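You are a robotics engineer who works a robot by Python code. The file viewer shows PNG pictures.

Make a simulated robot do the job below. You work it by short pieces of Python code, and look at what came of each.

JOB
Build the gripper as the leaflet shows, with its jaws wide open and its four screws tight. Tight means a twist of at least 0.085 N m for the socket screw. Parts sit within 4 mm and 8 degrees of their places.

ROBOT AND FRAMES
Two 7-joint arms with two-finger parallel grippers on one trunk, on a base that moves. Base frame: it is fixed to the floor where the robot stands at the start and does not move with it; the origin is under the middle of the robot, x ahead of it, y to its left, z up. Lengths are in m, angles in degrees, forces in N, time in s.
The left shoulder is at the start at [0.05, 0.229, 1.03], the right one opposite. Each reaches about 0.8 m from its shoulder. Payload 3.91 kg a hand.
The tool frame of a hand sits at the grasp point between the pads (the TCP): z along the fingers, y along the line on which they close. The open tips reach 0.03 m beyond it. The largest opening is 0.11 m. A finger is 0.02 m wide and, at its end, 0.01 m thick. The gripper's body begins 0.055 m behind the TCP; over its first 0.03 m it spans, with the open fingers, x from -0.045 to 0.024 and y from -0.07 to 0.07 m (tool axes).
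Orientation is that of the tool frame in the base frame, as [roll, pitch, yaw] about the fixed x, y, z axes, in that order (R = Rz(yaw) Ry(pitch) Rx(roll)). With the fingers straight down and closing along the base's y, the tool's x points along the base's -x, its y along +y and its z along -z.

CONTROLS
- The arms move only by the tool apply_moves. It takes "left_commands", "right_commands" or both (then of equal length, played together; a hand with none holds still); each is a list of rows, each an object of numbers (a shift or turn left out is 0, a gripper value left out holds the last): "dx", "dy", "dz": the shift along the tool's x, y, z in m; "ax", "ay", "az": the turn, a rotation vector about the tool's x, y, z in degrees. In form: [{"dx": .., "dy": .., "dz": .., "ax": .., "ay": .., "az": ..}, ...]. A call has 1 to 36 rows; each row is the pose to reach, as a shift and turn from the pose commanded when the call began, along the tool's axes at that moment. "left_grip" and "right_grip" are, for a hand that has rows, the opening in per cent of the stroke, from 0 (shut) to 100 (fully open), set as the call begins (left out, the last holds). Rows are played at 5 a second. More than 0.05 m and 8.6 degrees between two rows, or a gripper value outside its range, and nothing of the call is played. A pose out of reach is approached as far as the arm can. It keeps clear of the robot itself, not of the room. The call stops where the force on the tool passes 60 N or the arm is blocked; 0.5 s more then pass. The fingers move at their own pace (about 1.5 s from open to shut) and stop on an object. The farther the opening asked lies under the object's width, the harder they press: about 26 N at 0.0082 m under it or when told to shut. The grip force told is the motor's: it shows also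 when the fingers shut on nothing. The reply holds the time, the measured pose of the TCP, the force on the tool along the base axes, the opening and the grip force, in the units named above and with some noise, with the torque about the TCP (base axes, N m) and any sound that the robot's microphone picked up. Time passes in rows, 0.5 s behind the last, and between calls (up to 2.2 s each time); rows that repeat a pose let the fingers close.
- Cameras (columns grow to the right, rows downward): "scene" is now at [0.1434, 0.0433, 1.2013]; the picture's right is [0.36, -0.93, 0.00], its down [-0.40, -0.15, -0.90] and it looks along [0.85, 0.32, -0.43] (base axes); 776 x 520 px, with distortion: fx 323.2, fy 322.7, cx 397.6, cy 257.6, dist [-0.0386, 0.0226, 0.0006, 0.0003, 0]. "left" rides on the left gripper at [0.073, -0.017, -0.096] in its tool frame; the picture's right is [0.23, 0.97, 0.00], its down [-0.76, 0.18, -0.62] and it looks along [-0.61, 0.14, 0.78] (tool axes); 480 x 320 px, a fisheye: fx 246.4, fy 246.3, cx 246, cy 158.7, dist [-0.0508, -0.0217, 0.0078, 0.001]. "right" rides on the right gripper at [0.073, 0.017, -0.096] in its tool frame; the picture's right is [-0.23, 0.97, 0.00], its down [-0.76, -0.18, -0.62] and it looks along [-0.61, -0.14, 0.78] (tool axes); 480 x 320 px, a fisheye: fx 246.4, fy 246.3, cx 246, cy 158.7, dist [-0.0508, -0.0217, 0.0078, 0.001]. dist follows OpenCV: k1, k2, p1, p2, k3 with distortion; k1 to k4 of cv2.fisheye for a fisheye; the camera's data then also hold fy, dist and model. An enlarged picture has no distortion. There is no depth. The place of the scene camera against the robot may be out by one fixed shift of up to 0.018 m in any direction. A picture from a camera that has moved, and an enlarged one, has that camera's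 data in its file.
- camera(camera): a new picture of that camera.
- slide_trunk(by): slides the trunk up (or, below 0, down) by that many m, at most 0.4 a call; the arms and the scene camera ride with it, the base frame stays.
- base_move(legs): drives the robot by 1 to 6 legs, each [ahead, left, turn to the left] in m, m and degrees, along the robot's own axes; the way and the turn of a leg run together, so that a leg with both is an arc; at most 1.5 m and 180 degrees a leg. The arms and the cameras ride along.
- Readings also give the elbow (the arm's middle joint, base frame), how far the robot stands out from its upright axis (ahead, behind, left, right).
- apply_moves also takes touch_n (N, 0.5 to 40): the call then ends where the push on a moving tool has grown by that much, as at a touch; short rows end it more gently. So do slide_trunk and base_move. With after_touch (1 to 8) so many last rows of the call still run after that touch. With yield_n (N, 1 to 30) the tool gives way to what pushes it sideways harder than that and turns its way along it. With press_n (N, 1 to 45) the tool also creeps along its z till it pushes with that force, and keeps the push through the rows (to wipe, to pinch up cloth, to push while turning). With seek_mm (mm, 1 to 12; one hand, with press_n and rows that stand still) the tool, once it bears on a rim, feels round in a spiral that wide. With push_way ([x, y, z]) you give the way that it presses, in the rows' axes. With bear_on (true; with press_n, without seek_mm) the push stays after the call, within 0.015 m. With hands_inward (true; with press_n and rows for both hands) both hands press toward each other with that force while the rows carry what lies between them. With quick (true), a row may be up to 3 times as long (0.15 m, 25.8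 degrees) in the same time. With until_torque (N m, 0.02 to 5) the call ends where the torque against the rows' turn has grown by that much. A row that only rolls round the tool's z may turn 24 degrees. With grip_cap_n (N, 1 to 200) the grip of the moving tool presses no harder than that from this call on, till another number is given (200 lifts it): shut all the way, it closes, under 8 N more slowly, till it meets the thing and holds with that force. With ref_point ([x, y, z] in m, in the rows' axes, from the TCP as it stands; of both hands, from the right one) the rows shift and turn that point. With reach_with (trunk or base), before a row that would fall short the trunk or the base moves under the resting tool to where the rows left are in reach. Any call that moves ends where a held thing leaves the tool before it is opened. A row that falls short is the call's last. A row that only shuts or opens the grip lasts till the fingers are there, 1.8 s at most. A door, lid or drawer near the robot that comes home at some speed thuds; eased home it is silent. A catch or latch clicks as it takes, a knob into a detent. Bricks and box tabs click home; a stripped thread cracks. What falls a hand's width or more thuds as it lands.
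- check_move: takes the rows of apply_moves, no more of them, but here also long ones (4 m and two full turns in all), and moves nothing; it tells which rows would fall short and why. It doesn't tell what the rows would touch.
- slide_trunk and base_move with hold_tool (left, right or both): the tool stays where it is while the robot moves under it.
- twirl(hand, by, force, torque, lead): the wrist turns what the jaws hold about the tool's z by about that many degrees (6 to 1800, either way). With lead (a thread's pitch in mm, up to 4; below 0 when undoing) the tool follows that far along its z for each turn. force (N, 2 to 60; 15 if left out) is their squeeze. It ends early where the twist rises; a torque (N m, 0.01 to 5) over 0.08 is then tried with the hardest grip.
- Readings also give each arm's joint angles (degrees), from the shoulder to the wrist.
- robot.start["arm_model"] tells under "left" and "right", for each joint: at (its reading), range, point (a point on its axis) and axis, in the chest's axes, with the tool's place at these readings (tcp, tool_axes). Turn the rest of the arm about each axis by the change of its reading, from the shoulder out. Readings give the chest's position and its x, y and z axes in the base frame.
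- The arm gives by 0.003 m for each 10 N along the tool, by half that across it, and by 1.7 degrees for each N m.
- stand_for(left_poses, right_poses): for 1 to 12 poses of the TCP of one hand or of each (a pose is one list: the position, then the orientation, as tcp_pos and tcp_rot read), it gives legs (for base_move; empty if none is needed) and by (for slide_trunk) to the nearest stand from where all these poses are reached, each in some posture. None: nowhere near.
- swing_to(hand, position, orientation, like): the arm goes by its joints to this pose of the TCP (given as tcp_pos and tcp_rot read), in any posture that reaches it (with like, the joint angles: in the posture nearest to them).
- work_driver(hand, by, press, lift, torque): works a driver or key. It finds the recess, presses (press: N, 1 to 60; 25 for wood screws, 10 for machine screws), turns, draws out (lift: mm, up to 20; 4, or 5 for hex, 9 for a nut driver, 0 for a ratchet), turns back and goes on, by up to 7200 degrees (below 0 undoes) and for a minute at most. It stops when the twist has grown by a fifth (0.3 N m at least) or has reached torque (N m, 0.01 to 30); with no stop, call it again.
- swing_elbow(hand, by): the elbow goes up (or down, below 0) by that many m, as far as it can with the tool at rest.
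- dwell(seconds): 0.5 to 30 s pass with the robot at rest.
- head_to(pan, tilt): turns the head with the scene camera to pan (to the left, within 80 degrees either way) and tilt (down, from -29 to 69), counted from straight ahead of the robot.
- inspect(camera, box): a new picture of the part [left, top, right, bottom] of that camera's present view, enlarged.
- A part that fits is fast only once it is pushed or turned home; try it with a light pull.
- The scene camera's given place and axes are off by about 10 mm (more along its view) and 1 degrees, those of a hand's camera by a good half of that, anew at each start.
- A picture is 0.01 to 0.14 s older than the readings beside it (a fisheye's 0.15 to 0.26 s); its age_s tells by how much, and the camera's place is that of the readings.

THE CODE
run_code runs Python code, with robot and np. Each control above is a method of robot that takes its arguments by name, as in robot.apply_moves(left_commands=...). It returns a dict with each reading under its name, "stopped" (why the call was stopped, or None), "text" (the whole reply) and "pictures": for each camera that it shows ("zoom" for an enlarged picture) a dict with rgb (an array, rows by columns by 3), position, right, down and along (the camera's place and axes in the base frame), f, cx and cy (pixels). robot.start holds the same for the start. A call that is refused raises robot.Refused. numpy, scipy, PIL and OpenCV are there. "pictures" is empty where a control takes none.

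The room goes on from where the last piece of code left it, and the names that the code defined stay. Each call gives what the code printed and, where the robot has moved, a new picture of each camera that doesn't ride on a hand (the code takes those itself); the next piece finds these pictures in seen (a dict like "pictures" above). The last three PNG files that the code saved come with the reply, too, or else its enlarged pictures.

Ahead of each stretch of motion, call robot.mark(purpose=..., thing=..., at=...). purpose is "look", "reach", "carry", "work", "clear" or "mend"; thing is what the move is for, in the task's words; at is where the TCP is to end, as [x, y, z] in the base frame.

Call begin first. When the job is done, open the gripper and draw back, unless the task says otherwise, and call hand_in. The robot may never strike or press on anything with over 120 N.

Request:
begin()

```text
The code runs in /workdir/runs/start0.
clock: 0.0
left_tcp_pos: [0.3515, 0.2994, 1.1649]
left_tcp_rot: [-179.9, 0.1, -179.9]
left_wrist_force: [0.3, -0.2, 0.9]
left_ft_torque: [-0.02, 0.01, -0.02]
left_width: 0.1099
left_gripper_force: 0.1
left_joint angles: [-7.2, 137.8, 36.2, 92.9, 140.8, -104.7, 29.1]
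left_elbow: [0.0959, 0.4322, 1.2626]
right_tcp_pos: [0.4138, -0.0479, 1.1623]
right_tcp_rot: [-179.9, 0.1, 179.9]
right_wrist_force: [0.1, 0.2, 0.7]
right_ft_torque: [0.02, -0.01, 0.01]
right_width: 0.1103
right_gripper_force: 0.0
right_joint angles: [127.2, 14.3, -82.7, 71.1, 121.6, -115.2, 66.5]
right_elbow: [0.2919, -0.2831, 1.2172]
trunk travel left (down, up): [-0.25, 0.253]
robot x, y, heading: [-0.0031, 0.001, 0.0]
stands out: [0.459, 0.295, 0.503, 0.352]
chest position: [-0.0006, 0.0003, 1.0315]
chest axes: [[1.0, 0.0, 0.0], [0.0, 1.0, 0.0], [0.0, 0.0, 1.0]]
head pan, tilt: [20.8, 25.3]
at 0 s; pictures: scene
```

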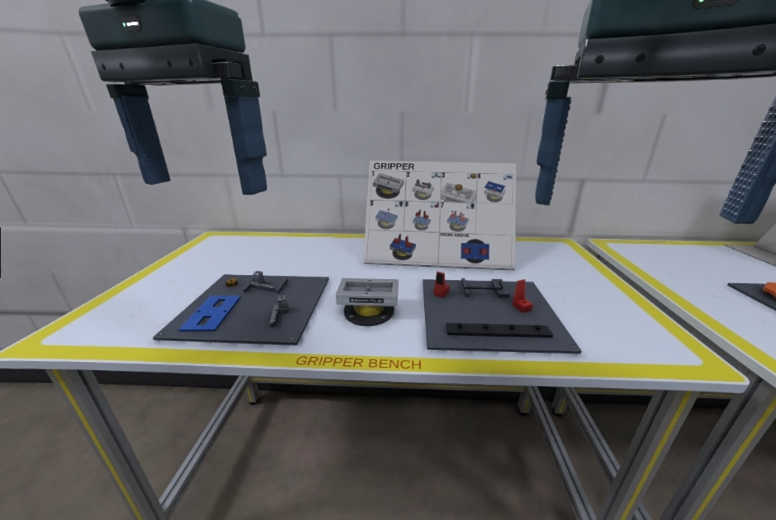

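```python
from PIL import Image
import cv2, json
def sv(p,name,scale=1):
    im=Image.fromarray(p['rgb'])
    if scale!=1: im=im.resize((int(im.width*scale),int(im.height*scale)),Image.LANCZOS)
    im.save(name)
def meta(p): return {k:(np.round(v,4).tolist() if not isinstance(v,str) else v) for k,v in p.items() if k!='rgb'}
print({k:(v if k!='pictures' else None) for k,v in robot.start.items()})
r=robot.inspect(camera='scene',box=[355,152,525,275]); z=r['pictures']['zoom']; print(z['rgb'].shape, meta(z)); sv(z,'leaf.png')
r=robot.inspect(camera='scene',box=[145,255,345,355]); z1=r['pictures']['zoom']; sv(z1,'matL.png')
r=robot.inspect(camera='scene',box=[410,255,590,365]); z2=r['pictures']['zoom']; sv(z2,'matR.png')
print(r['text'])
```

```text
{'stopped': None, 'text': 'clock: 0.0\nleft_tcp_pos: [0.3515, 0.2994, 1.1649]\nleft_tcp_rot: [-179.9, 0.1, -179.9]\nleft_wrist_force: [0.3, -0.2, 0.9]\nleft_ft_torque: [-0.02, 0.01, -0.02]\nleft_width: 0.1099\nleft_gripper_force: 0.1\nleft_joint angles: [-7.2, 137.8, 36.2, 92.9, 140.8, -104.7, 29.1]\nleft_elbow: [0.0959, 0.4322, 1.2626]\nright_tcp_pos: [0.4138, -0.0479, 1.1623]\nright_tcp_rot: [-179.9, 0.1, 179.9]\nright_wrist_force: [0.1, 0.2, 0.7]\nright_ft_torque: [0.02, -0.01, 0.01]\nright_width: 0.1103\nright_gripper_force: 0.0\nright_joint angles: [127.2, 14.3, -82.7, 71.1, 121.6, -115.2, 66.5]\nright_elbow: [0.2919, -0.2831, 1.2172]\ntrunk travel left (down, up): [-0.25, 0.253]\nrobot x, y, heading: [-0.0031, 0.001, 0.0]\nstands out: [0.459, 0.295, 0.503, 0.352]\nchest position: [-0.0006, 0.0003, 1.0315]\nchest axes: [[1.0, 0.0, 0.0], [0.0, 1.0, 0.0], [0.0, 0.0, 1.0]]\nhead pan, tilt: [20.8, 25.3]', 'clock': 0.0, 'left_tcp_pos': [0.3515, 0.2994, 1.1649], 'left_tcp_rot': [-179.9, 0.1, -179.9], 'left_wrist_force': [0.3, -0.2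, 0.9], 'left_ft_torque': [-0.02, 0.01, -0.02], 'left_width': 0.1099, 'left_gripper_force': 0.1, 'left_joint angles': [-7.2, 137.8, 36.2, 92.9, 140.8, -104.7, 29.1], 'left_elbow': [0.0959, 0.4322, 1.2626], 'right_tcp_pos': [0.4138, -0.0479, 1.1623], 'right_tcp_rot': [-179.9, 0.1, 179.9], 'right_wrist_force': [0.1, 0.2, 0.7], 'right_ft_torque': [0.02, -0.01, 0.01], 'right_width': 0.1103, 'right_gripper_force': 0.0, 'right_joint angles': [127.2, 14.3, -82.7, 71.1, 121.6, -115.2, 66.5], 'right_elbow': [0.2919, -0.2831, 1.2172], 'trunk travel left (down, up)': [-0.25, 0.253], 'robot x, y, heading': [-0.0031, 0.001, 0.0], 'stands out': [0.459, 0.295, 0.503, 0.352], 'chest position': [-0.0006, 0.0003, 1.0315], 'chest axes': [[1.0, 0.0, 0.0], [0.0, 1.0, 0.0], [0.0, 0.0, 1.0]], 'head pan, tilt': [20.8, 25.3], 'pictures': None, 'arm_model': {'left': {'at': [-7.17, 137.78, 36.17, 92.93, 140.75, -104.75, 29.14], 'range': [[-66.0, 170.0], [-23.0, 147.0], [-147.0, 147.0], [2.0, 144.0], [-164.0, 164.0], [-115.0, 115.0], [-172.0, 172.0]], 'point': [[0.05, 0.1646, 0.0], [0.05, 0.229, 0.0], [0.0586, 0.2915, 0.0683], [0.0957, 0.4286, 0.2336], [0.1795, 0.3963, 0.2731], [0.3518, 0.3003, 0.325], [0.3518, 0.3003, 0.27]], 'axis': [[0.0, -1.0, 0.0], [0.9922, 0.0, -0.1248], [-0.0925, -0.672, -0.7348], [0.5179, 0.5978, -0.6119], [-0.8446, 0.4709, -0.2547], [-0.487, -0.8734, 0.0001], [-0.0001, 0.0001, 1.0]], 'slides': [False, False, False, False, False, False, False], 'tcp': [0.3518, 0.3002, 0.135], 'tool_axes': [[-1.0, 0.0001, -0.0001], [0.0001, 1.0, -0.0001], [0.0001, -0.0001, -1.0]]}, 'right': {'at': [127.24, 14.27, -82.73, 71.07, 121.6, -115.16, 66.52], 'range': [[-66.0, 170.0], [-23.0, 147.0], [-147.0, 147.0], [2.0, 144.0], [-164.0, 164.0], [-115.0, 115.0], [-172.0, 172.0]], 'point': [[0.05,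 -0.1646, 0.0], [0.05, -0.229, 0.0], [0.1218, -0.2519, 0.0545], [0.2915, -0.2862, 0.1868], [0.3401, -0.2174, 0.2371], [0.4139, -0.0482, 0.3239], [0.4139, -0.0482, 0.2689]], 'axis': [[0.0, -1.0, 0.0], [0.6051, 0.0, -0.7961], [0.7716, -0.2464, 0.5865], [-0.6251, -0.1227, 0.7708], [0.3619, 0.8294, 0.4255], [0.9166, -0.3999, -0.0001], [0.0, 0.0004, -1.0]], 'slides': [False, False, False, False, False, False, False], 'tcp': [0.414, -0.0482, 0.1339], 'tool_axes': [[-1.0, 0.0016, 0.0], [0.0016, 1.0, 0.0004], [0.0, 0.0004, -1.0]]}}}
(519, 776, 3) {'position': [0.1434, 0.0433, 1.2013], 'right': [0.3552, -0.9348, 0.0], 'down': [-0.3993, -0.1517, -0.9042], 'along': [0.8452, 0.3212, -0.4271], 'f': 1351.1, 'cx': 208.7, 'cy': 446.4, 'age_s': 0.113}
4.25 times; it has an f, cx and cy of its own
at 0 s; pictures: leaf.png, matL.png, matR.png
```

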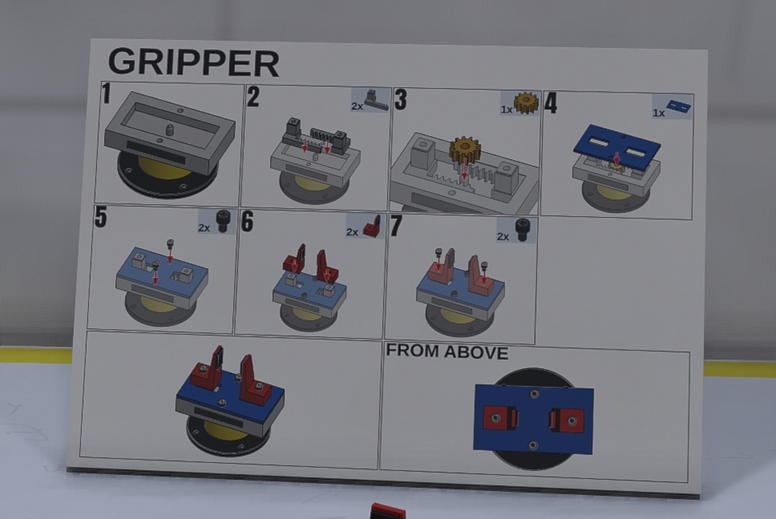

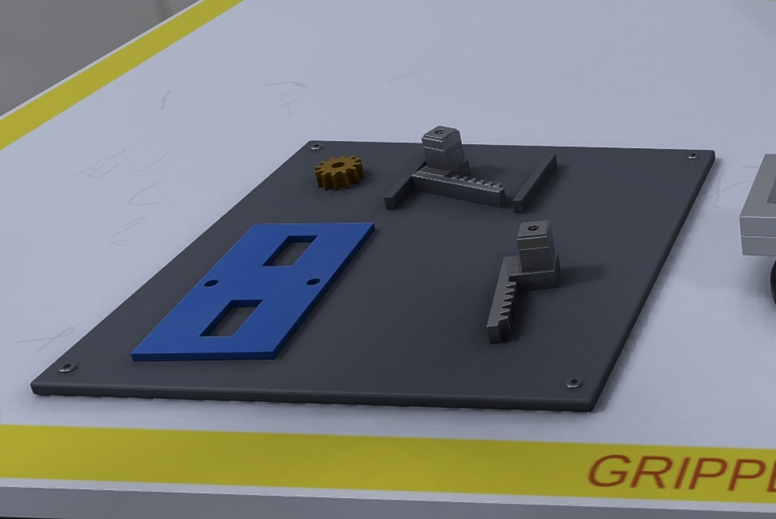

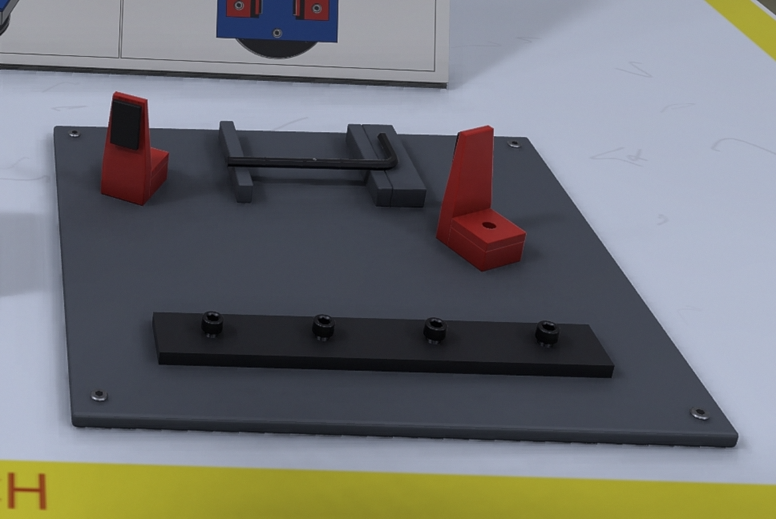

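```python
def zoom(box,name,cam='scene'):
    r=robot.inspect(camera=cam,box=[int(b) for b in box]); z=r['pictures']['zoom']; sv(z,name); return z
a=zoom([368,168,448,222],'a.png')
a=zoom([436,168,520,222],'b.png')
a=zoom([365,200,480,240],'c.png')
```

```text
at 0 s; pictures: a.png, b.png, c.png
```

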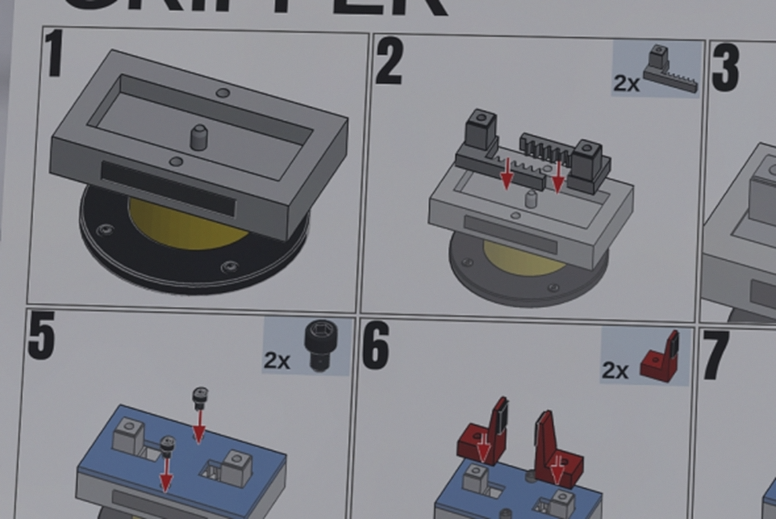

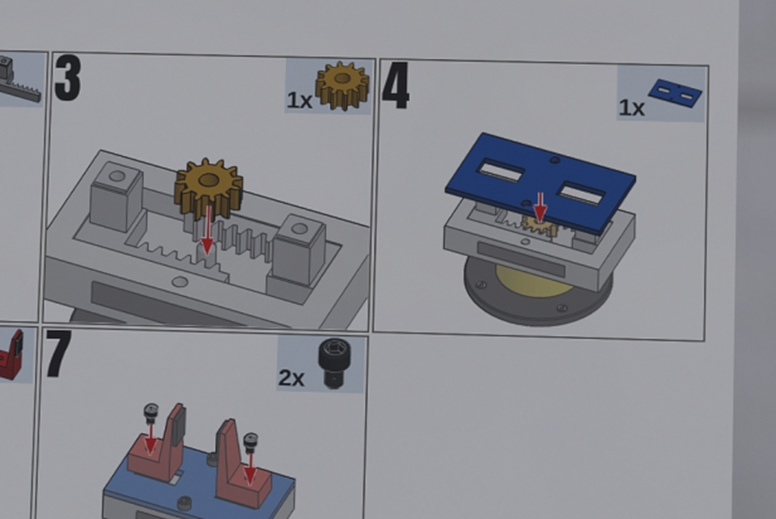

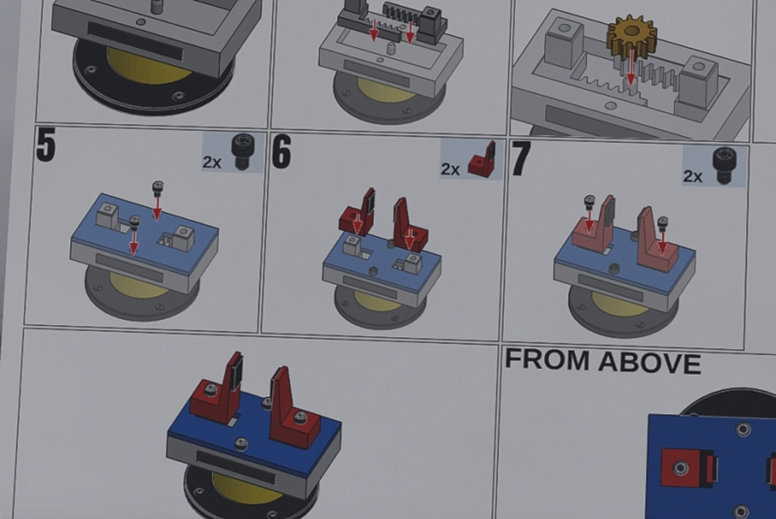

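```python
a=zoom([368,225,440,273],'a.png')
a=zoom([436,225,508,273],'b.png')
body0=zoom([322,268,412,330],'c.png')
```

```text
at 0 s; pictures: a.png, b.png, c.png
```

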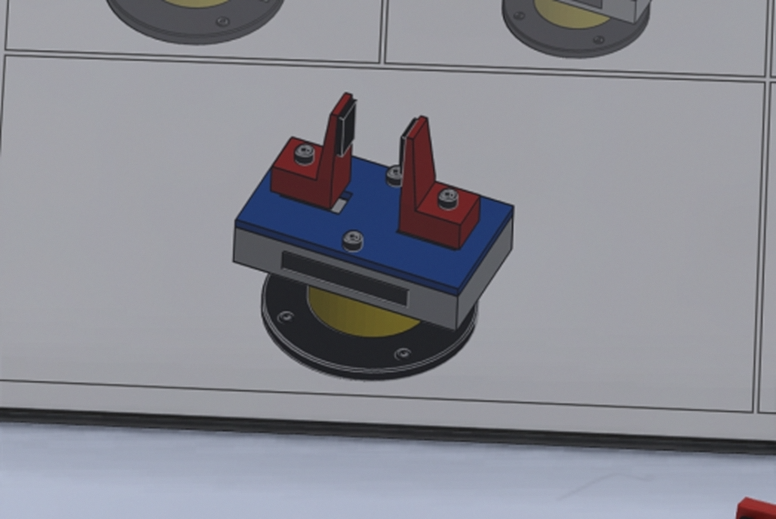

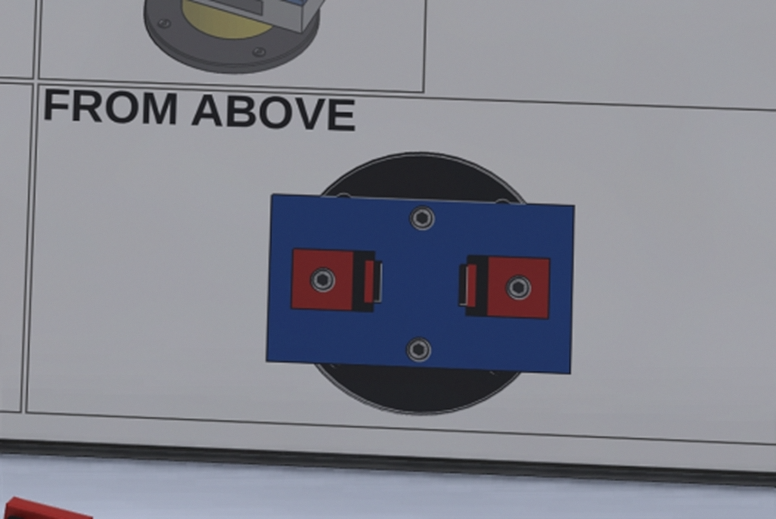

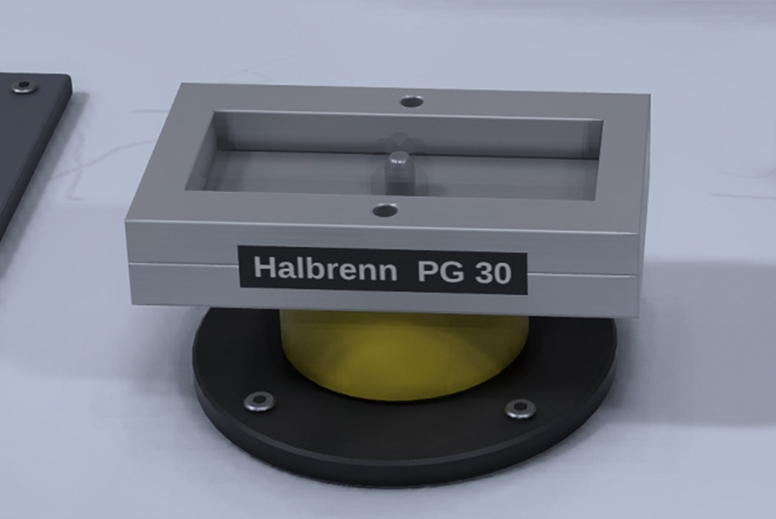

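```python
L0=robot.camera(camera='left')['pictures']['left']; R0=robot.camera(camera='right')['pictures']['right']
S0=robot.camera(camera='scene')['pictures']['scene']
print(meta(L0)); print(meta(R0)); print(meta(S0))
sv(L0,'a.png',2); sv(R0,'b.png',2); sv(S0,'c.png',2)
```

```text
{'position': [0.2787, 0.2835, 1.2599], 'right': [-0.2275, 0.9738, 0.0002], 'down': [0.7624, 0.1779, 0.6223], 'along': [0.6059, 0.1417, -0.7828], 'f': 246.4, 'cx': 246.0, 'cy': 158.7, 'fy': 246.3, 'dist': [-0.0508, -0.0217, 0.0078, 0.001], 'model': 'fisheye', 'age_s': 0.181}
{'position': [0.3413, -0.0306, 1.2587], 'right': [0.2293, 0.9734, 0.0016], 'down': [0.7612, -0.1804, 0.6229], 'along': [0.6066, -0.1417, -0.7823], 'f': 246.4, 'cx': 246.0, 'cy': 158.7, 'fy': 246.3, 'dist': [-0.0508, -0.0217, 0.0078, 0.001], 'model': 'fisheye', 'age_s': 0.209}
{'position': [0.1434, 0.0433, 1.2013], 'right': [0.3552, -0.9348, 0.0], 'down': [-0.3993, -0.1517, -0.9042], 'along': [0.8452, 0.3212, -0.4271], 'f': 323.2, 'cx': 397.6, 'cy': 257.6, 'fy': 322.7, 'dist': [-0.0386, 0.0226, 0.0006, 0.0003, 0.0], 'model': 'radial', 'age_s': 0.113}
at 0 s; pictures: a.png, b.png, c.png
```

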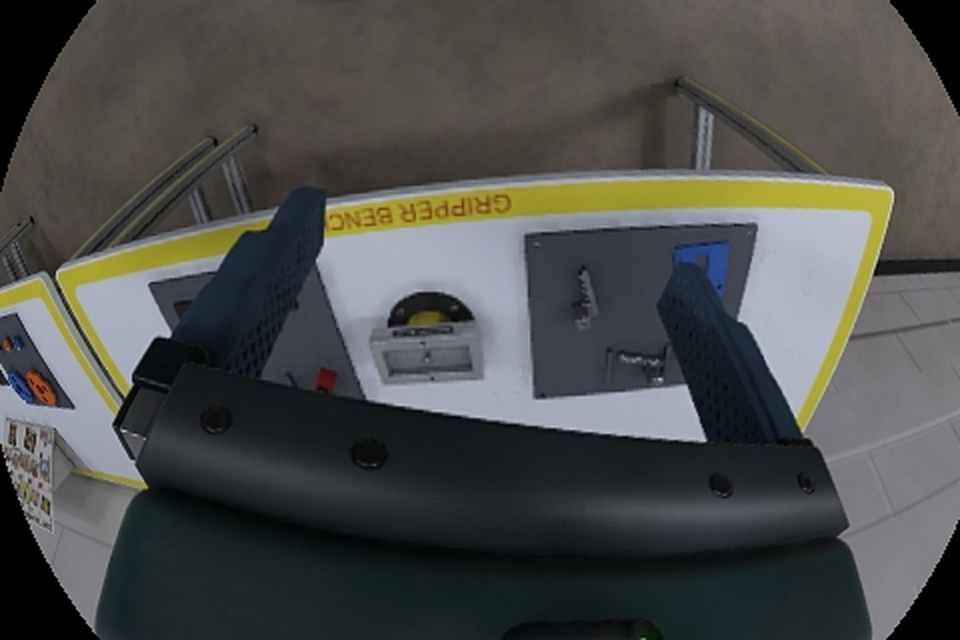

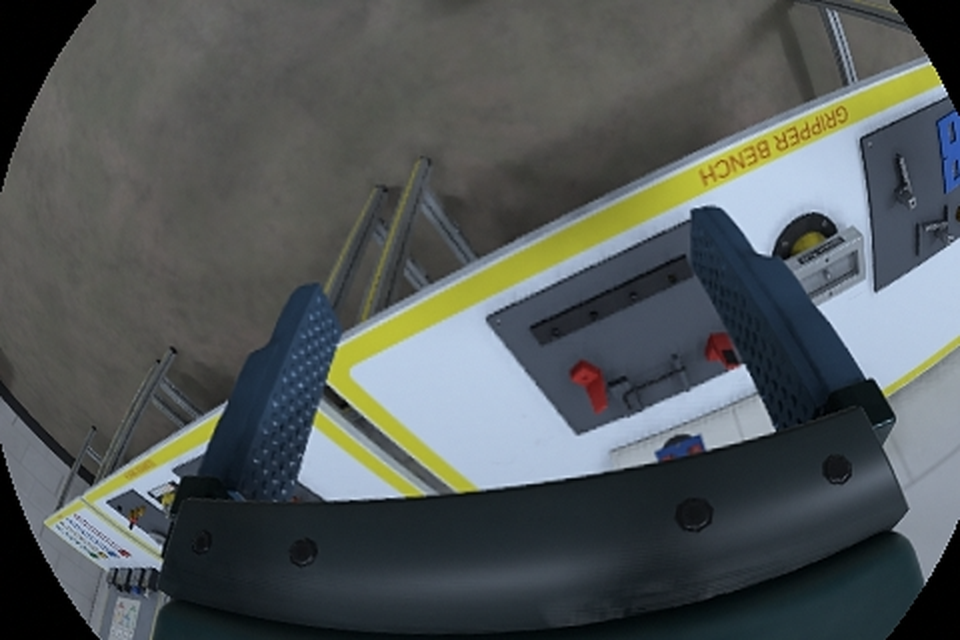

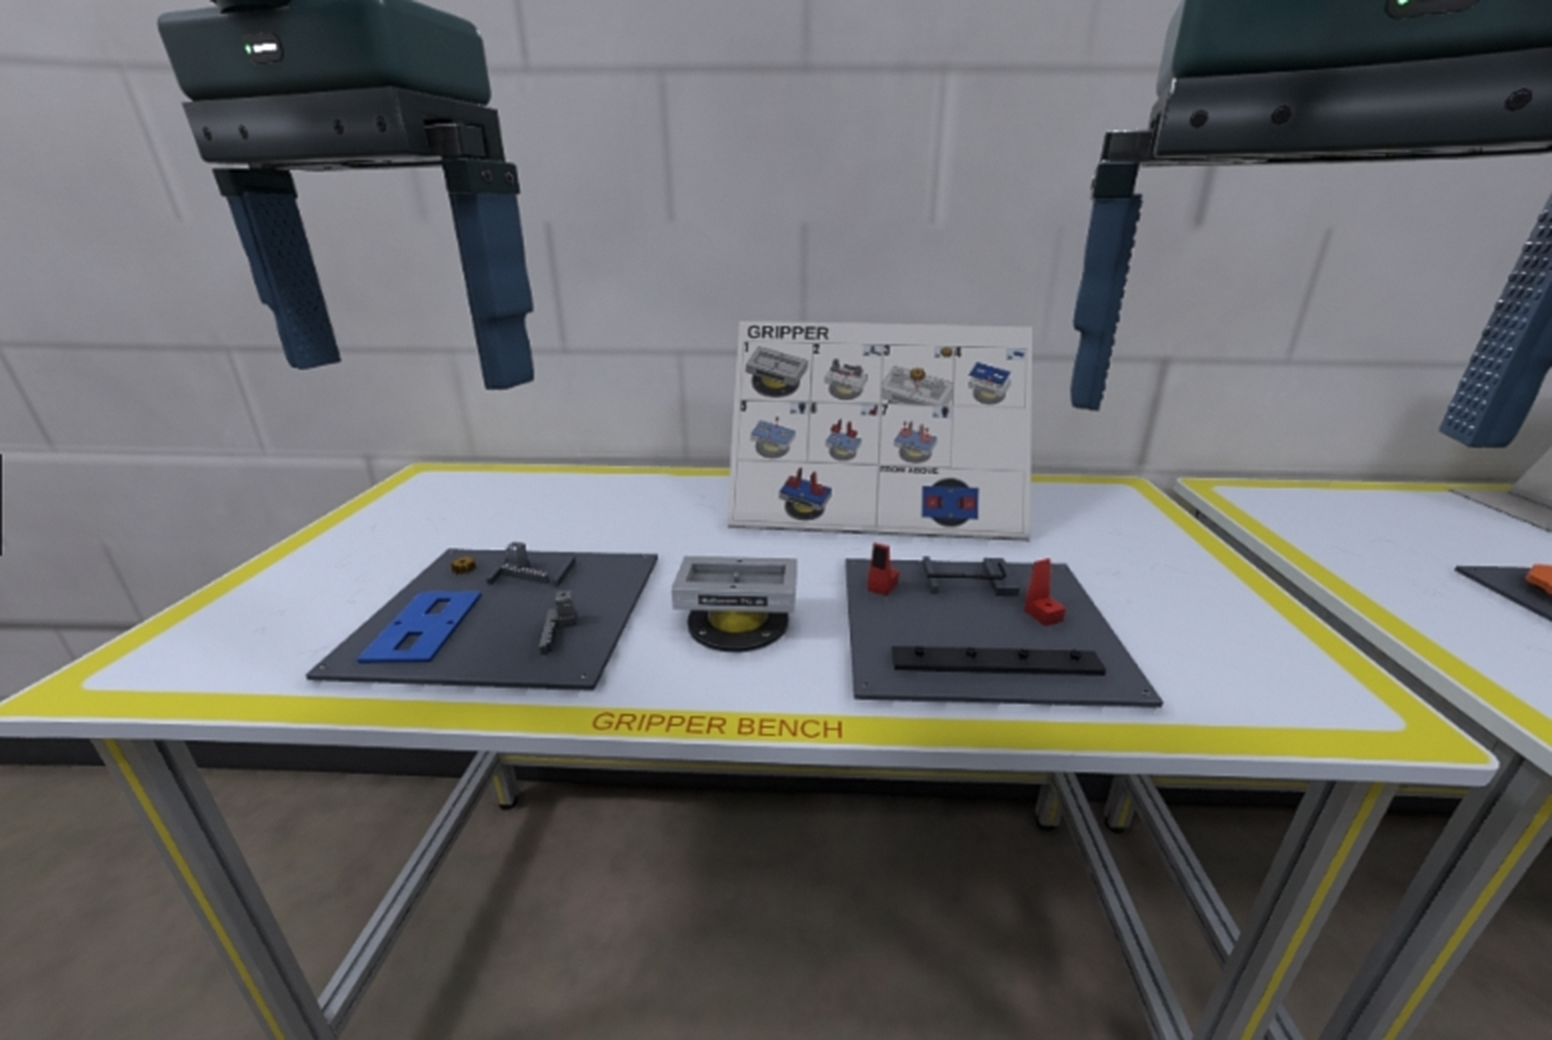

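```python
from scipy.spatial.transform import Rotation as Rot
from scipy.optimize import least_squares
np.set_printoptions(precision=4,suppress=True,linewidth=150)
def camR(p): return np.array([p['right'],p['down'],p['along']],float).T
def Kof(p): return np.array([[p['f'],0,p['cx']],[0,p.get('fy',p['f']),p['cy']],[0,0,1]],float)
def rayc(p,uv):
    uv=np.array(uv,float).reshape(-1,1,2); m=p.get('model')
    if m=='fisheye': n=cv2.fisheye.undistortPoints(uv,Kof(p),np.array(p['dist'],float))
    elif m=='radial': n=cv2.undistortPoints(uv,Kof(p),np.array(p['dist'],float))
    else: n=(uv-[p['cx'],p['cy']])/p['f']
    n=n.reshape(-1,2); d=np.c_[n,np.ones(len(n))]
    return d/np.linalg.norm(d,axis=1)[:,None]
def ray(p,uv):
    d=rayc(p,uv)@camR(p).T
    return d[0] if np.ndim(uv)==1 else d
def proj(p,X):
    X=np.array(X,float); one=X.ndim==1; X=X.reshape(-1,3)
    c=(X-np.array(p['position']))@camR(p); m=p.get('model')
    if m=='fisheye': uv=cv2.fisheye.projectPoints(c.reshape(-1,1,3),np.zeros(3),np.zeros(3),Kof(p),np.array(p['dist'],float))[0].reshape(-1,2)
    elif m=='radial': uv=cv2.projectPoints(c,np.zeros(3),np.zeros(3),Kof(p),np.array(p['dist'],float))[0].reshape(-1,2)
    else: uv=c[:,:2]/c[:,2:]*p['f']+[p['cx'],p['cy']]
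    return uv[0] if one else uv
def onz(p,uv,z):
    d=ray(p,uv); o=np.array(p['position'])
    if d.ndim==1: return o+d*(z-o[2])/d[2]
    return o+d*((z-o[2])/d[:,2])[:,None]
def tri(obs):
    A=np.zeros((3,3)); b=np.zeros(3)
    for p,uv in obs:
        d=ray(p,uv); M=np.eye(3)-np.outer(d,d); A+=M; b+=M@np.array(p['position'])
    X=np.linalg.solve(A,b)
    return X,[round(float(np.linalg.norm(np.cross(ray(p,uv),X-np.array(p['position']))))*1000,1) for p,uv in obs]
h=lambda u,v:((u-.5)/2,(v-.5)/2)
print('matL near right',tri([(S0,h(594,686)),(L0,h(526,234)),(R0,h(862,137))]))
print('matL far right',tri([(S0,h(658,554)),(L0,h(534,398)),(R0,h(875,291))]))
print('matL near left',tri([(S0,h(307,677)),(L0,h(757,224))]))
print('matR near right',tri([(S0,h(1161,703)),(L0,h(149,283)),(R0,h(487,317))]))
print('matR far right',tri([(S0,h(1067,564)),(R0,h(578,434))]))
print('pin',tri([(S0,h(737,574)),(L0,h(428,359)),(R0,h(828,277))]))
print('table near left',tri([(S0,h(-20,718)),(L0,h(893,187))]))
print('table near right',tri([(S0,h(1497,765)),(L0,h(57,270)),(R0,h(326,338))]))
```

```text
matL near right (array([0.5173, 0.378 , 0.8068]), [5.6, 5.7, 7.4])
matL far right (array([0.766 , 0.4604, 0.8024]), [8.3, 7.2, 9.4])
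matL near left (array([0.4184, 0.6211, 0.8214]), [2.7, 2.7])
matR near right (array([ 0.6871, -0.1143,  0.8003]), [7.9, 4.5, 7.1])
matR far right (array([ 1.0039, -0.0359,  0.7588]), [3.6, 3.6])
pin (array([0.6739, 0.303 , 0.8562]), [7.4, 7.1, 9.2])
table near left (array([0.2903, 0.8146, 0.8229]), [3.4, 3.4])
table near right (array([ 0.6727, -0.324 ,  0.8194]), [5.4, 7.0, 6.9])
at 0 s; pictures: none, as the robot has not moved
```

```python
zt=0.815
P={'tNR':(1497,765),'tFR':(1143,481),'tFL':(412,464),'tN0':(0,720),'tN1':(700,742),'mLnl':(307,677),'mLnr':(594,686),'mLfr':(658,554),'mLfl':(449,549),'mRnl':(855,697),'mRnr':(1161,703),'mRfr':(1067,564),'mRfl':(846,559),'leafL':(729,528),'leafR':(1029,539),
'flange':(738,622),'pinion':(463,566),'cover':(421,624),'rackA':(565,618),'rackB':(517,570),'jawA':(882,587),'jawB':(1046,615),'key':(965,577),'s1':(919,657),'s4':(1075,661)}
W={k:onz(S0,h(*v),zt) for k,v in P.items()}
d=W['mLnl']-W['mRnr']; th=np.degrees(np.arctan2(d[1],d[0]))-90; print(th)
d=W['tN0']-W['tNR']; print(np.degrees(np.arctan2(d[1],d[0]))-90)
d=W['mLfl']-W['mRfr']; print(np.degrees(np.arctan2(d[1],d[0]))-90)
Rb=Rot.from_euler('z',th,degrees=True).as_matrix()
for k,v in W.items(): print(k,v,Rb.T@(v-W['flange']))
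print(Rb.T@(np.array([0,0,0])-W['flange']))
```

```text
18.294337689657397
18.420535470740774
17.962829382411073
tNR [ 0.6783 -0.3344  0.815 ] [-0.1665 -0.6109  0.    ]
tFR [ 1.2266 -0.138   0.815 ] [ 0.4157 -0.5966  0.    ]
tFL [0.8691 1.0211 0.815 ] [0.4401 0.6162 0.    ]
tN0 [0.295  0.8167 0.815 ] [-0.1692  0.6023  0.    ]
tN1 [0.481  0.2541 0.815 ] [-0.1691  0.0098  0.    ]
mLnl [0.4207 0.6324 0.815 ] [-0.1076  0.3879  0.    ]
mLnr [0.507 0.376 0.815] [-0.1062  0.1173  0.    ]
mLfr [0.7425 0.4544 0.815 ] [0.142  0.1179 0.    ]
mLfl [0.6585 0.7113 0.815 ] [0.1429 0.3881 0.    ]
mRnl [0.5771 0.1524 0.815 ] [-0.1098 -0.117   0.    ]
mRnr [ 0.6629 -0.1004  0.815 ] [-0.1076 -0.3839  0.    ]
mRfr [ 0.8965 -0.0229  0.815 ] [ 0.1384 -0.3837  0.    ]
mRfl [0.8134 0.232  0.815 ] [ 0.1396 -0.1156  0.    ]
leafL [0.8397 0.4039 0.815 ] [0.2185 0.0394 0.    ]
leafR [0.9495 0.0238 0.815 ] [ 0.2034 -0.3559  0.    ]
flange [0.6446 0.2979 0.815 ] [0. 0. 0.]
pinion [0.6315 0.6599 0.815 ] [0.1011 0.3478 0.    ]
cover [0.5223 0.6049 0.815 ] [-0.0198  0.3299  0.    ]
rackA [0.5858 0.4711 0.815 ] [-0.0014  0.1829  0.    ]
rackB [0.6475 0.5912 0.815 ] [0.0948 0.2776 0.    ]
jawA [0.7653 0.1749 0.815 ] [ 0.0759 -0.1547  0.    ]
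jawB [ 0.7715 -0.0018  0.815 ] [ 0.0264 -0.3244  0.    ]
key [0.8213 0.0895 0.815 ] [ 0.1023 -0.2533  0.    ]
s1 [0.6532 0.1107 0.815 ] [-0.0507 -0.1804  0.    ]
s4 [ 0.6991 -0.0301  0.815 ] [-0.0512 -0.3285  0.    ]
[-0.7056 -0.0805 -0.815 ]
at 0 s; pictures: none, as the robot has not moved
```

```python
import os,pickle
os.makedirs('st',exist_ok=True)
SZ={'scene':(776,520),'left':(480,320),'right':(480,320)}
PIC={}
def shot(cam):
    r=robot.camera(camera=cam); return r['pictures'][cam]
def zoomat(cam,X,fac,key=None,base=None,save=None):
    p=base if base is not None else shot(cam)
    u,v=proj(p,X) if len(X)==3 else X
    w,hh=SZ[cam]; bw,bh=w/fac,hh/fac
    l=min(max(u-bw/2,0),w-bw); t=min(max(v-bh/2,0),hh-bh)
    r=robot.inspect(camera=cam,box=[int(round(l)),int(round(t)),int(round(l+bw)),int(round(t+bh))])
    z=r['pictures']['zoom']; z['cam']=cam
    if key: PIC[key]=z
    if save: sv(z,save,1 if z['rgb'].shape[1]>700 else 2)
    return z
B0=W['flange']+[0,0,0.05]
for nm,X in [('body',B0),('mLnl',W['mLnl']),('mLnr',W['mLnr']),('mLfr',W['mLfr']),('mLfl',W['mLfl']),('mRnl',W['mRnl']),('mRnr',W['mRnr']),('mRfr',W['mRfr']),('mRfl',W['mRfl']),('rackA',W['rackA']),('rackB',W['rackB']),('cover',W['cover']),('key',W['key']),('s1',W['s1']),('s4',W['s4']),('jawB',W['jawB'])]:
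    zoomat('scene',X,6,'S0_'+nm,S0)
    zoomat('left',X,5,'L0_'+nm,L0)
    zoomat('right',X,5,'R0_'+nm,R0)
for k in ['L0_body','R0_key','L0_mLnl']: print(PIC[k]['rgb'].shape,meta(PIC[k]))
sv(PIC['L0_body'],'a.png',2); sv(PIC['R0_key'],'b.png',2); sv(PIC['S0_key'],'c.png')
```

```text
(480, 480, 3) {'position': [0.2787, 0.2835, 1.2599], 'right': [-0.2275, 0.9738, 0.0002], 'down': [0.7624, 0.1779, 0.6223], 'along': [0.6059, 0.1417, -0.7828], 'f': 1169.9, 'cx': 402.6, 'cy': 157.3, 'age_s': 0.181, 'cam': 'left'}
(480, 480, 3) {'position': [0.3413, -0.0306, 1.2587], 'right': [0.2293, 0.9734, 0.0016], 'down': [0.7612, -0.1804, 0.6229], 'along': [0.6066, -0.1417, -0.7823], 'f': 1005.3, 'cx': -152.3, 'cy': 119.2, 'age_s': 0.209, 'cam': 'right'}
(480, 480, 3) {'position': [0.2787, 0.2835, 1.2599], 'right': [-0.2275, 0.9738, 0.0002], 'down': [0.7624, 0.1779, 0.6223], 'along': [0.6059, 0.1417, -0.7828], 'f': 721.4, 'cx': -268.5, 'cy': 423.4, 'age_s': 0.181, 'cam': 'left'}
at 0 s; pictures: a.png, b.png, c.png
```

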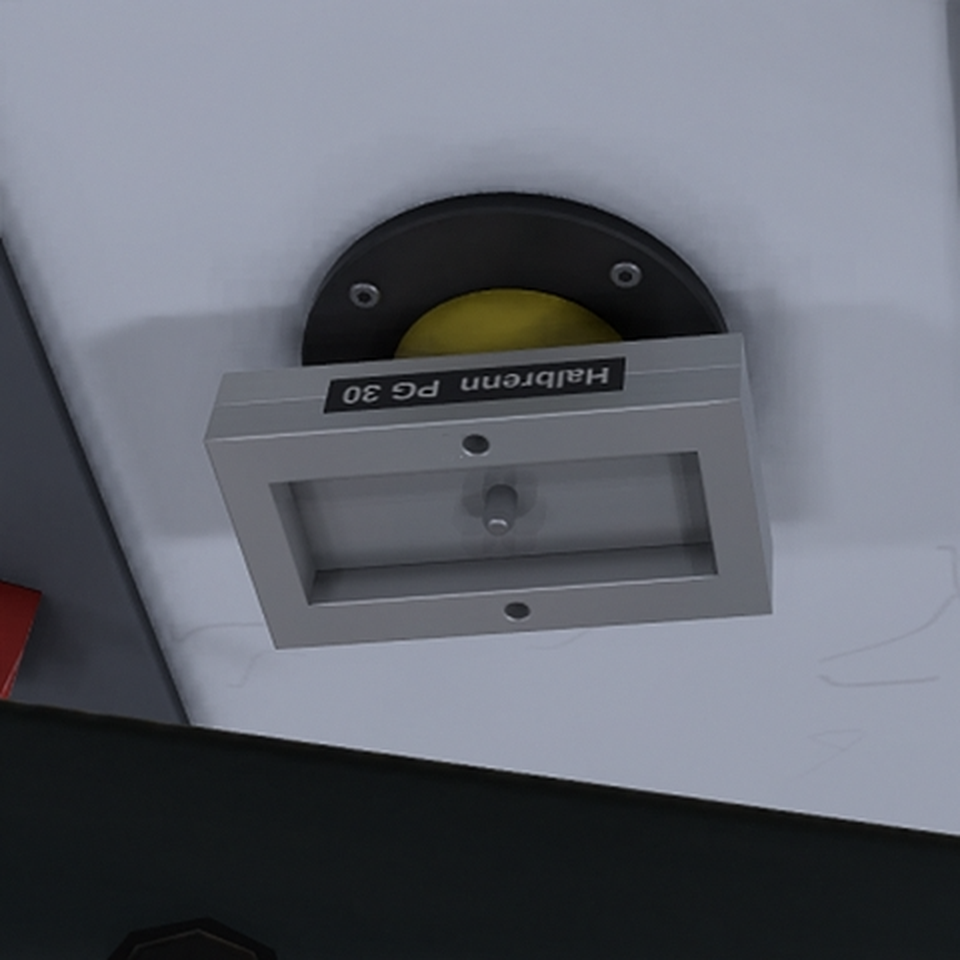

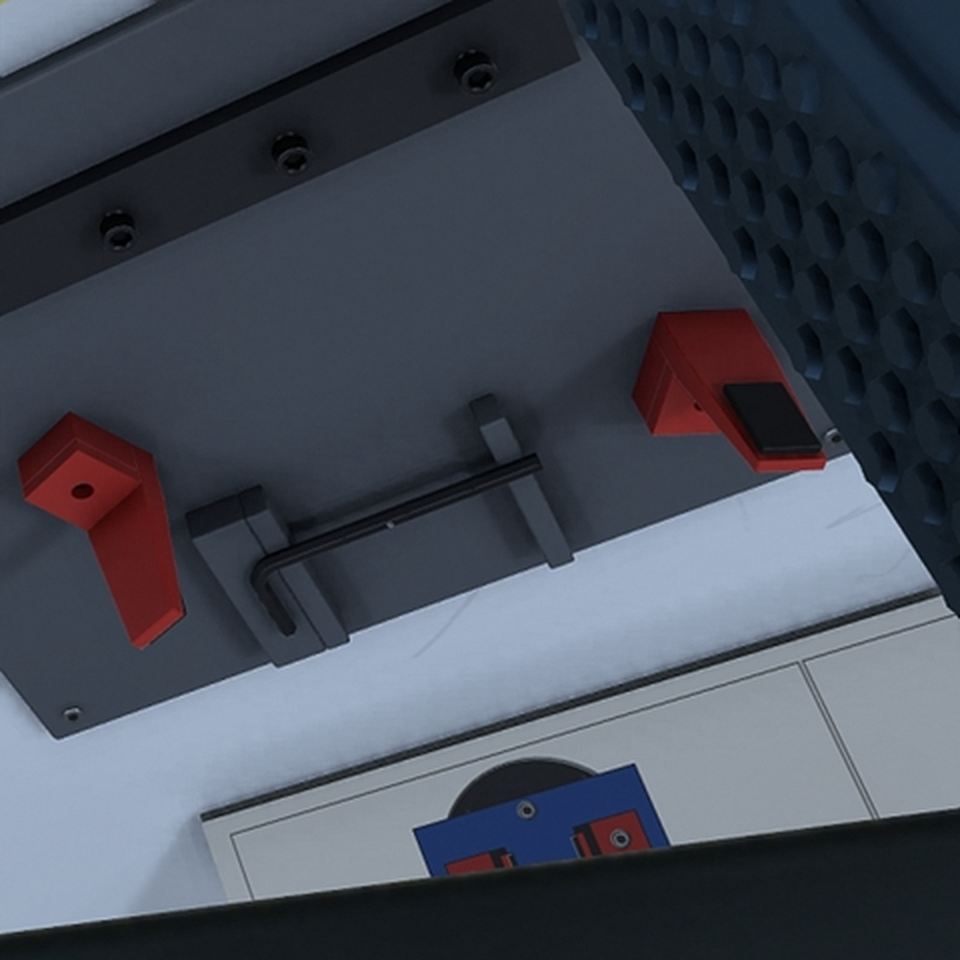

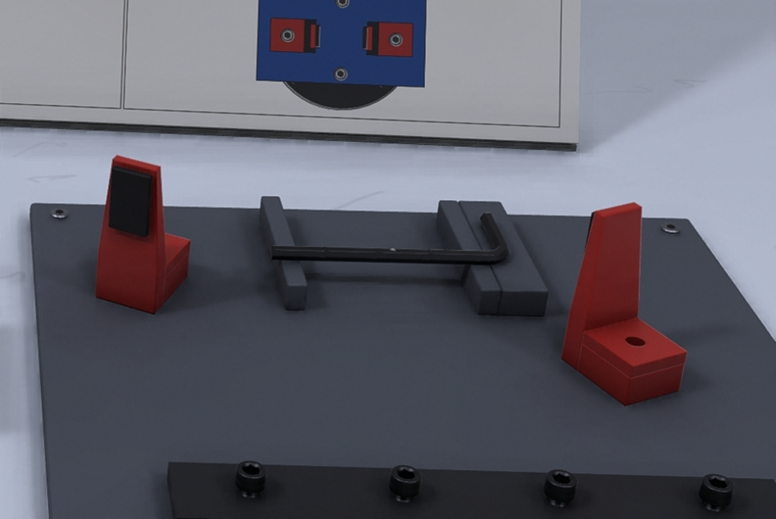

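```python
ST={}
def upd(r):
    for k,v in r.items():
        if k not in('pictures','text'): ST[k]=v
    return r
upd(robot.start)
def brief(r,hand=None):
    out=['t=%.1f stop=%s'%(r['clock'],r['stopped'])]
    for hd in ([hand] if hand else ['left','right']):
        out.append('%s p=%s r=%s F=%s T=%s w=%.4f g=%.1f q=%s'%(hd,r[hd+'_tcp_pos'],r[hd+'_tcp_rot'],r[hd+'_wrist_force'],r[hd+'_ft_torque'],r[hd+'_width'],r[hd+'_gripper_force'],r[hd+'_joint angles']))
    print('\n'.join(out))
goal=W['flange']+Rb@np.array([-0.46,0,0]); d=goal[:2]-np.array([-0.002,0.001]); a=np.radians(th)
v=Rot.from_euler('z',-a/2).as_matrix()[:2,:2]@d/(np.sin(a/2)/(a/2)); print(goal,v)
robot.mark(purpose='reach',thing='gripper bench (stand before the gripper body)',at=[0.445,0.47,1.165])
r=upd(robot.base_move(legs=[[float(v[0]),float(v[1]),float(th)]])); print(r['text'])
robot.mark(purpose='look',thing='gripper body and parts',at=r['left_tcp_pos'])
r=upd(robot.head_to(pan=0,tilt=45)); print(r['text'])
```

```text
[0.2079 0.1535 0.815 ] [0.2324 0.1177]
clock: 2.2
left_tcp_pos: [0.4578, 0.5486, 1.1649]
left_tcp_rot: [180.0, 0.0, -162.1]
left_wrist_force: [0.4, 0.1, 0.9]
left_ft_torque: [0.03, 0.03, -0.01]
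left_width: 0.1099
left_gripper_force: 0.1
left_joint angles: [-7.2, 137.8, 36.2, 92.9, 140.7, -104.7, 29.1]
left_elbow: [0.1749, 0.5941, 1.2653]
right_tcp_pos: [0.6246, 0.2348, 1.1641]
right_tcp_rot: [-180.0, 0.0, -162.1]
right_wrist_force: [0.2, 0.6, -0.7]
right_ft_torque: [-0.02, 0.0, 0.01]
right_width: 0.1103
right_gripper_force: 0.1
right_joint angles: [127.2, 14.3, -82.7, 71.1, 121.6, -115.2, 66.5]
right_elbow: [0.5835, -0.03, 1.2168]
trunk travel left (down, up): [-0.25, 0.253]
robot x, y, heading: [0.2169, 0.1525, 17.8]
stands out: [0.459, 0.295, 0.503, 0.352]
chest position: [0.2159, 0.1538, 1.0313]
chest axes: [[0.9514, 0.308, -0.0001], [-0.308, 0.9514, -0.0001], [0.0001, 0.0002, 1.0]]
head pan, tilt: [20.8, 25.3]
clock: 3.4
left_tcp_pos: [0.4581, 0.5489, 1.165]
left_tcp_rot: [180.0, 0.0, -162.1]
left_wrist_force: [-1.0, 0.2, -0.8]
left_ft_torque: [-0.01, -0.02, 0.01]
left_width: 0.1099
left_gripper_force: 0.1
left_joint angles: [-7.2, 137.8, 36.2, 92.9, 140.7, -104.7, 29.1]
left_elbow: [0.1749, 0.5941, 1.2653]
right_tcp_pos: [0.625, 0.2351, 1.1641]
right_tcp_rot: [-180.0, 0.0, -162.1]
right_wrist_force: [0.3, 0.0, -0.2]
right_ft_torque: [0.0, -0.02, 0.0]
right_width: 0.1103
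right_gripper_force: 0.0
right_joint angles: [127.2, 14.3, -82.7, 71.1, 121.6, -115.2, 66.5]
right_elbow: [0.5822, -0.0267, 1.2185]
trunk travel left (down, up): [-0.25, 0.253]
robot x, y, heading: [0.2173, 0.1528, 17.9]
stands out: [0.459, 0.295, 0.503, 0.352]
chest position: [0.2163, 0.154, 1.0313]
chest axes: [[0.9513, 0.3082, 0.0], [-0.3082, 0.9513, 0.0], [0.0, 0.0, 1.0]]
head pan, tilt: [0.0, 44.9]
at 3 s; pictures: scene
```

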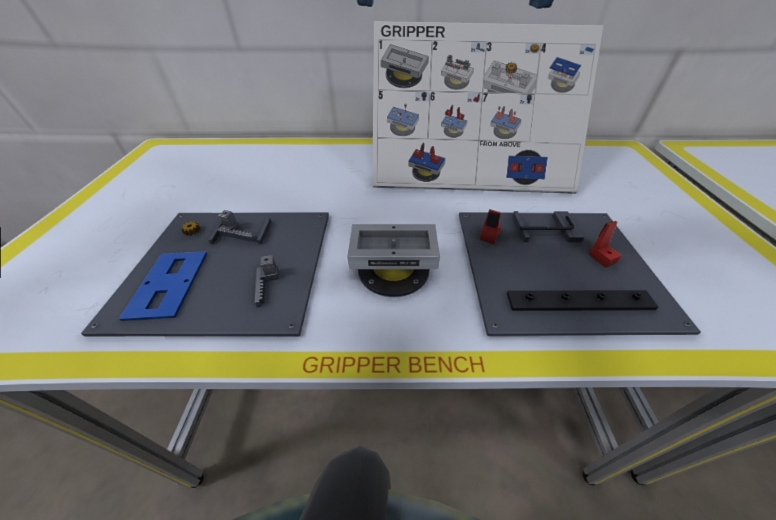

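```python
S1=shot('scene'); L1=shot('left'); R1=shot('right')
print(meta(S1)); print(meta(L1)); print(meta(R1))
def zoomat(cam,X,fac,key=None,base=None,save=None):
    p=base if base is not None else shot(cam)
    u,v=proj(p,X) if len(X)==3 else X
    w,hh=SZ[cam]; bw,bh=(w/fac,hh/fac) if cam=='scene' else (w/fac,w/fac)
    l=min(max(u-bw/2,0),w-bw); t=min(max(v-bh/2,0),hh-bh)
    r=robot.inspect(camera=cam,box=[int(round(l)),int(round(t)),int(round(l+bw)),int(round(t+bh))])
    z=r['pictures']['zoom']; z['cam']=cam
    if key: PIC[key]=z
    if save: sv(z,save,1 if z['rgb'].shape[1]>700 else 2)
    return z
for nm,X in [('body',B0-[0,0,.015]),('mLnl',W['mLnl']),('mLnr',W['mLnr']),('mLfr',W['mLfr']),('mLfl',W['mLfl']),('mRnl',W['mRnl']),('mRnr',W['mRnr']),('mRfr',W['mRfr']),('mRfl',W['mRfl']),('rackA',W['rackA']),('rackB',W['rackB']),('cover',W['cover']),('key',W['key']),('s1',W['s1']),('s4',W['s4']),('jawB',W['jawB']),('jawA',W['jawA'])]:
    zoomat('scene',X,6,'S1_'+nm,S1)
    zoomat('left',X,6,'L1_'+nm,L1)
    zoomat('right',X,6,'R1_'+nm,R1)
sv(PIC['S1_body'],'a.png',2); sv(PIC['S1_rackB'],'b.png',2); sv(PIC['S1_rackA'],'c.png',2)
```

```text
{'position': [0.3438, 0.1954, 1.1621], 'right': [0.3091, -0.951, 0.0], 'down': [-0.6715, -0.2182, -0.7082], 'along': [0.6735, 0.2189, -0.706], 'f': 323.2, 'cx': 397.6, 'cy': 257.6, 'fy': 322.7, 'dist': [-0.0386, 0.0226, 0.0006, 0.0003, 0.0], 'model': 'radial', 'age_s': 0.101}
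{'position': [0.3942, 0.5092, 1.2604], 'right': [-0.5161, 0.8565, -0.0001], 'down': [0.6707, 0.4042, 0.6219], 'along': [0.5328, 0.3209, -0.7831], 'f': 246.4, 'cx': 246.0, 'cy': 158.7, 'fy': 246.3, 'dist': [-0.0508, -0.0217, 0.0078, 0.001], 'model': 'fisheye', 'age_s': 0.169}
{'position': [0.5499, 0.2303, 1.2588], 'right': [-0.0842, 0.9964, -0.0001], 'down': [0.7797, 0.066, 0.6227], 'along': [0.6204, 0.0523, -0.7824], 'f': 246.4, 'cx': 246.0, 'cy': 158.7, 'fy': 246.3, 'dist': [-0.0508, -0.0217, 0.0078, 0.001], 'model': 'fisheye', 'age_s': 0.231}
at 3 s; pictures: a.png, b.png, c.png
```

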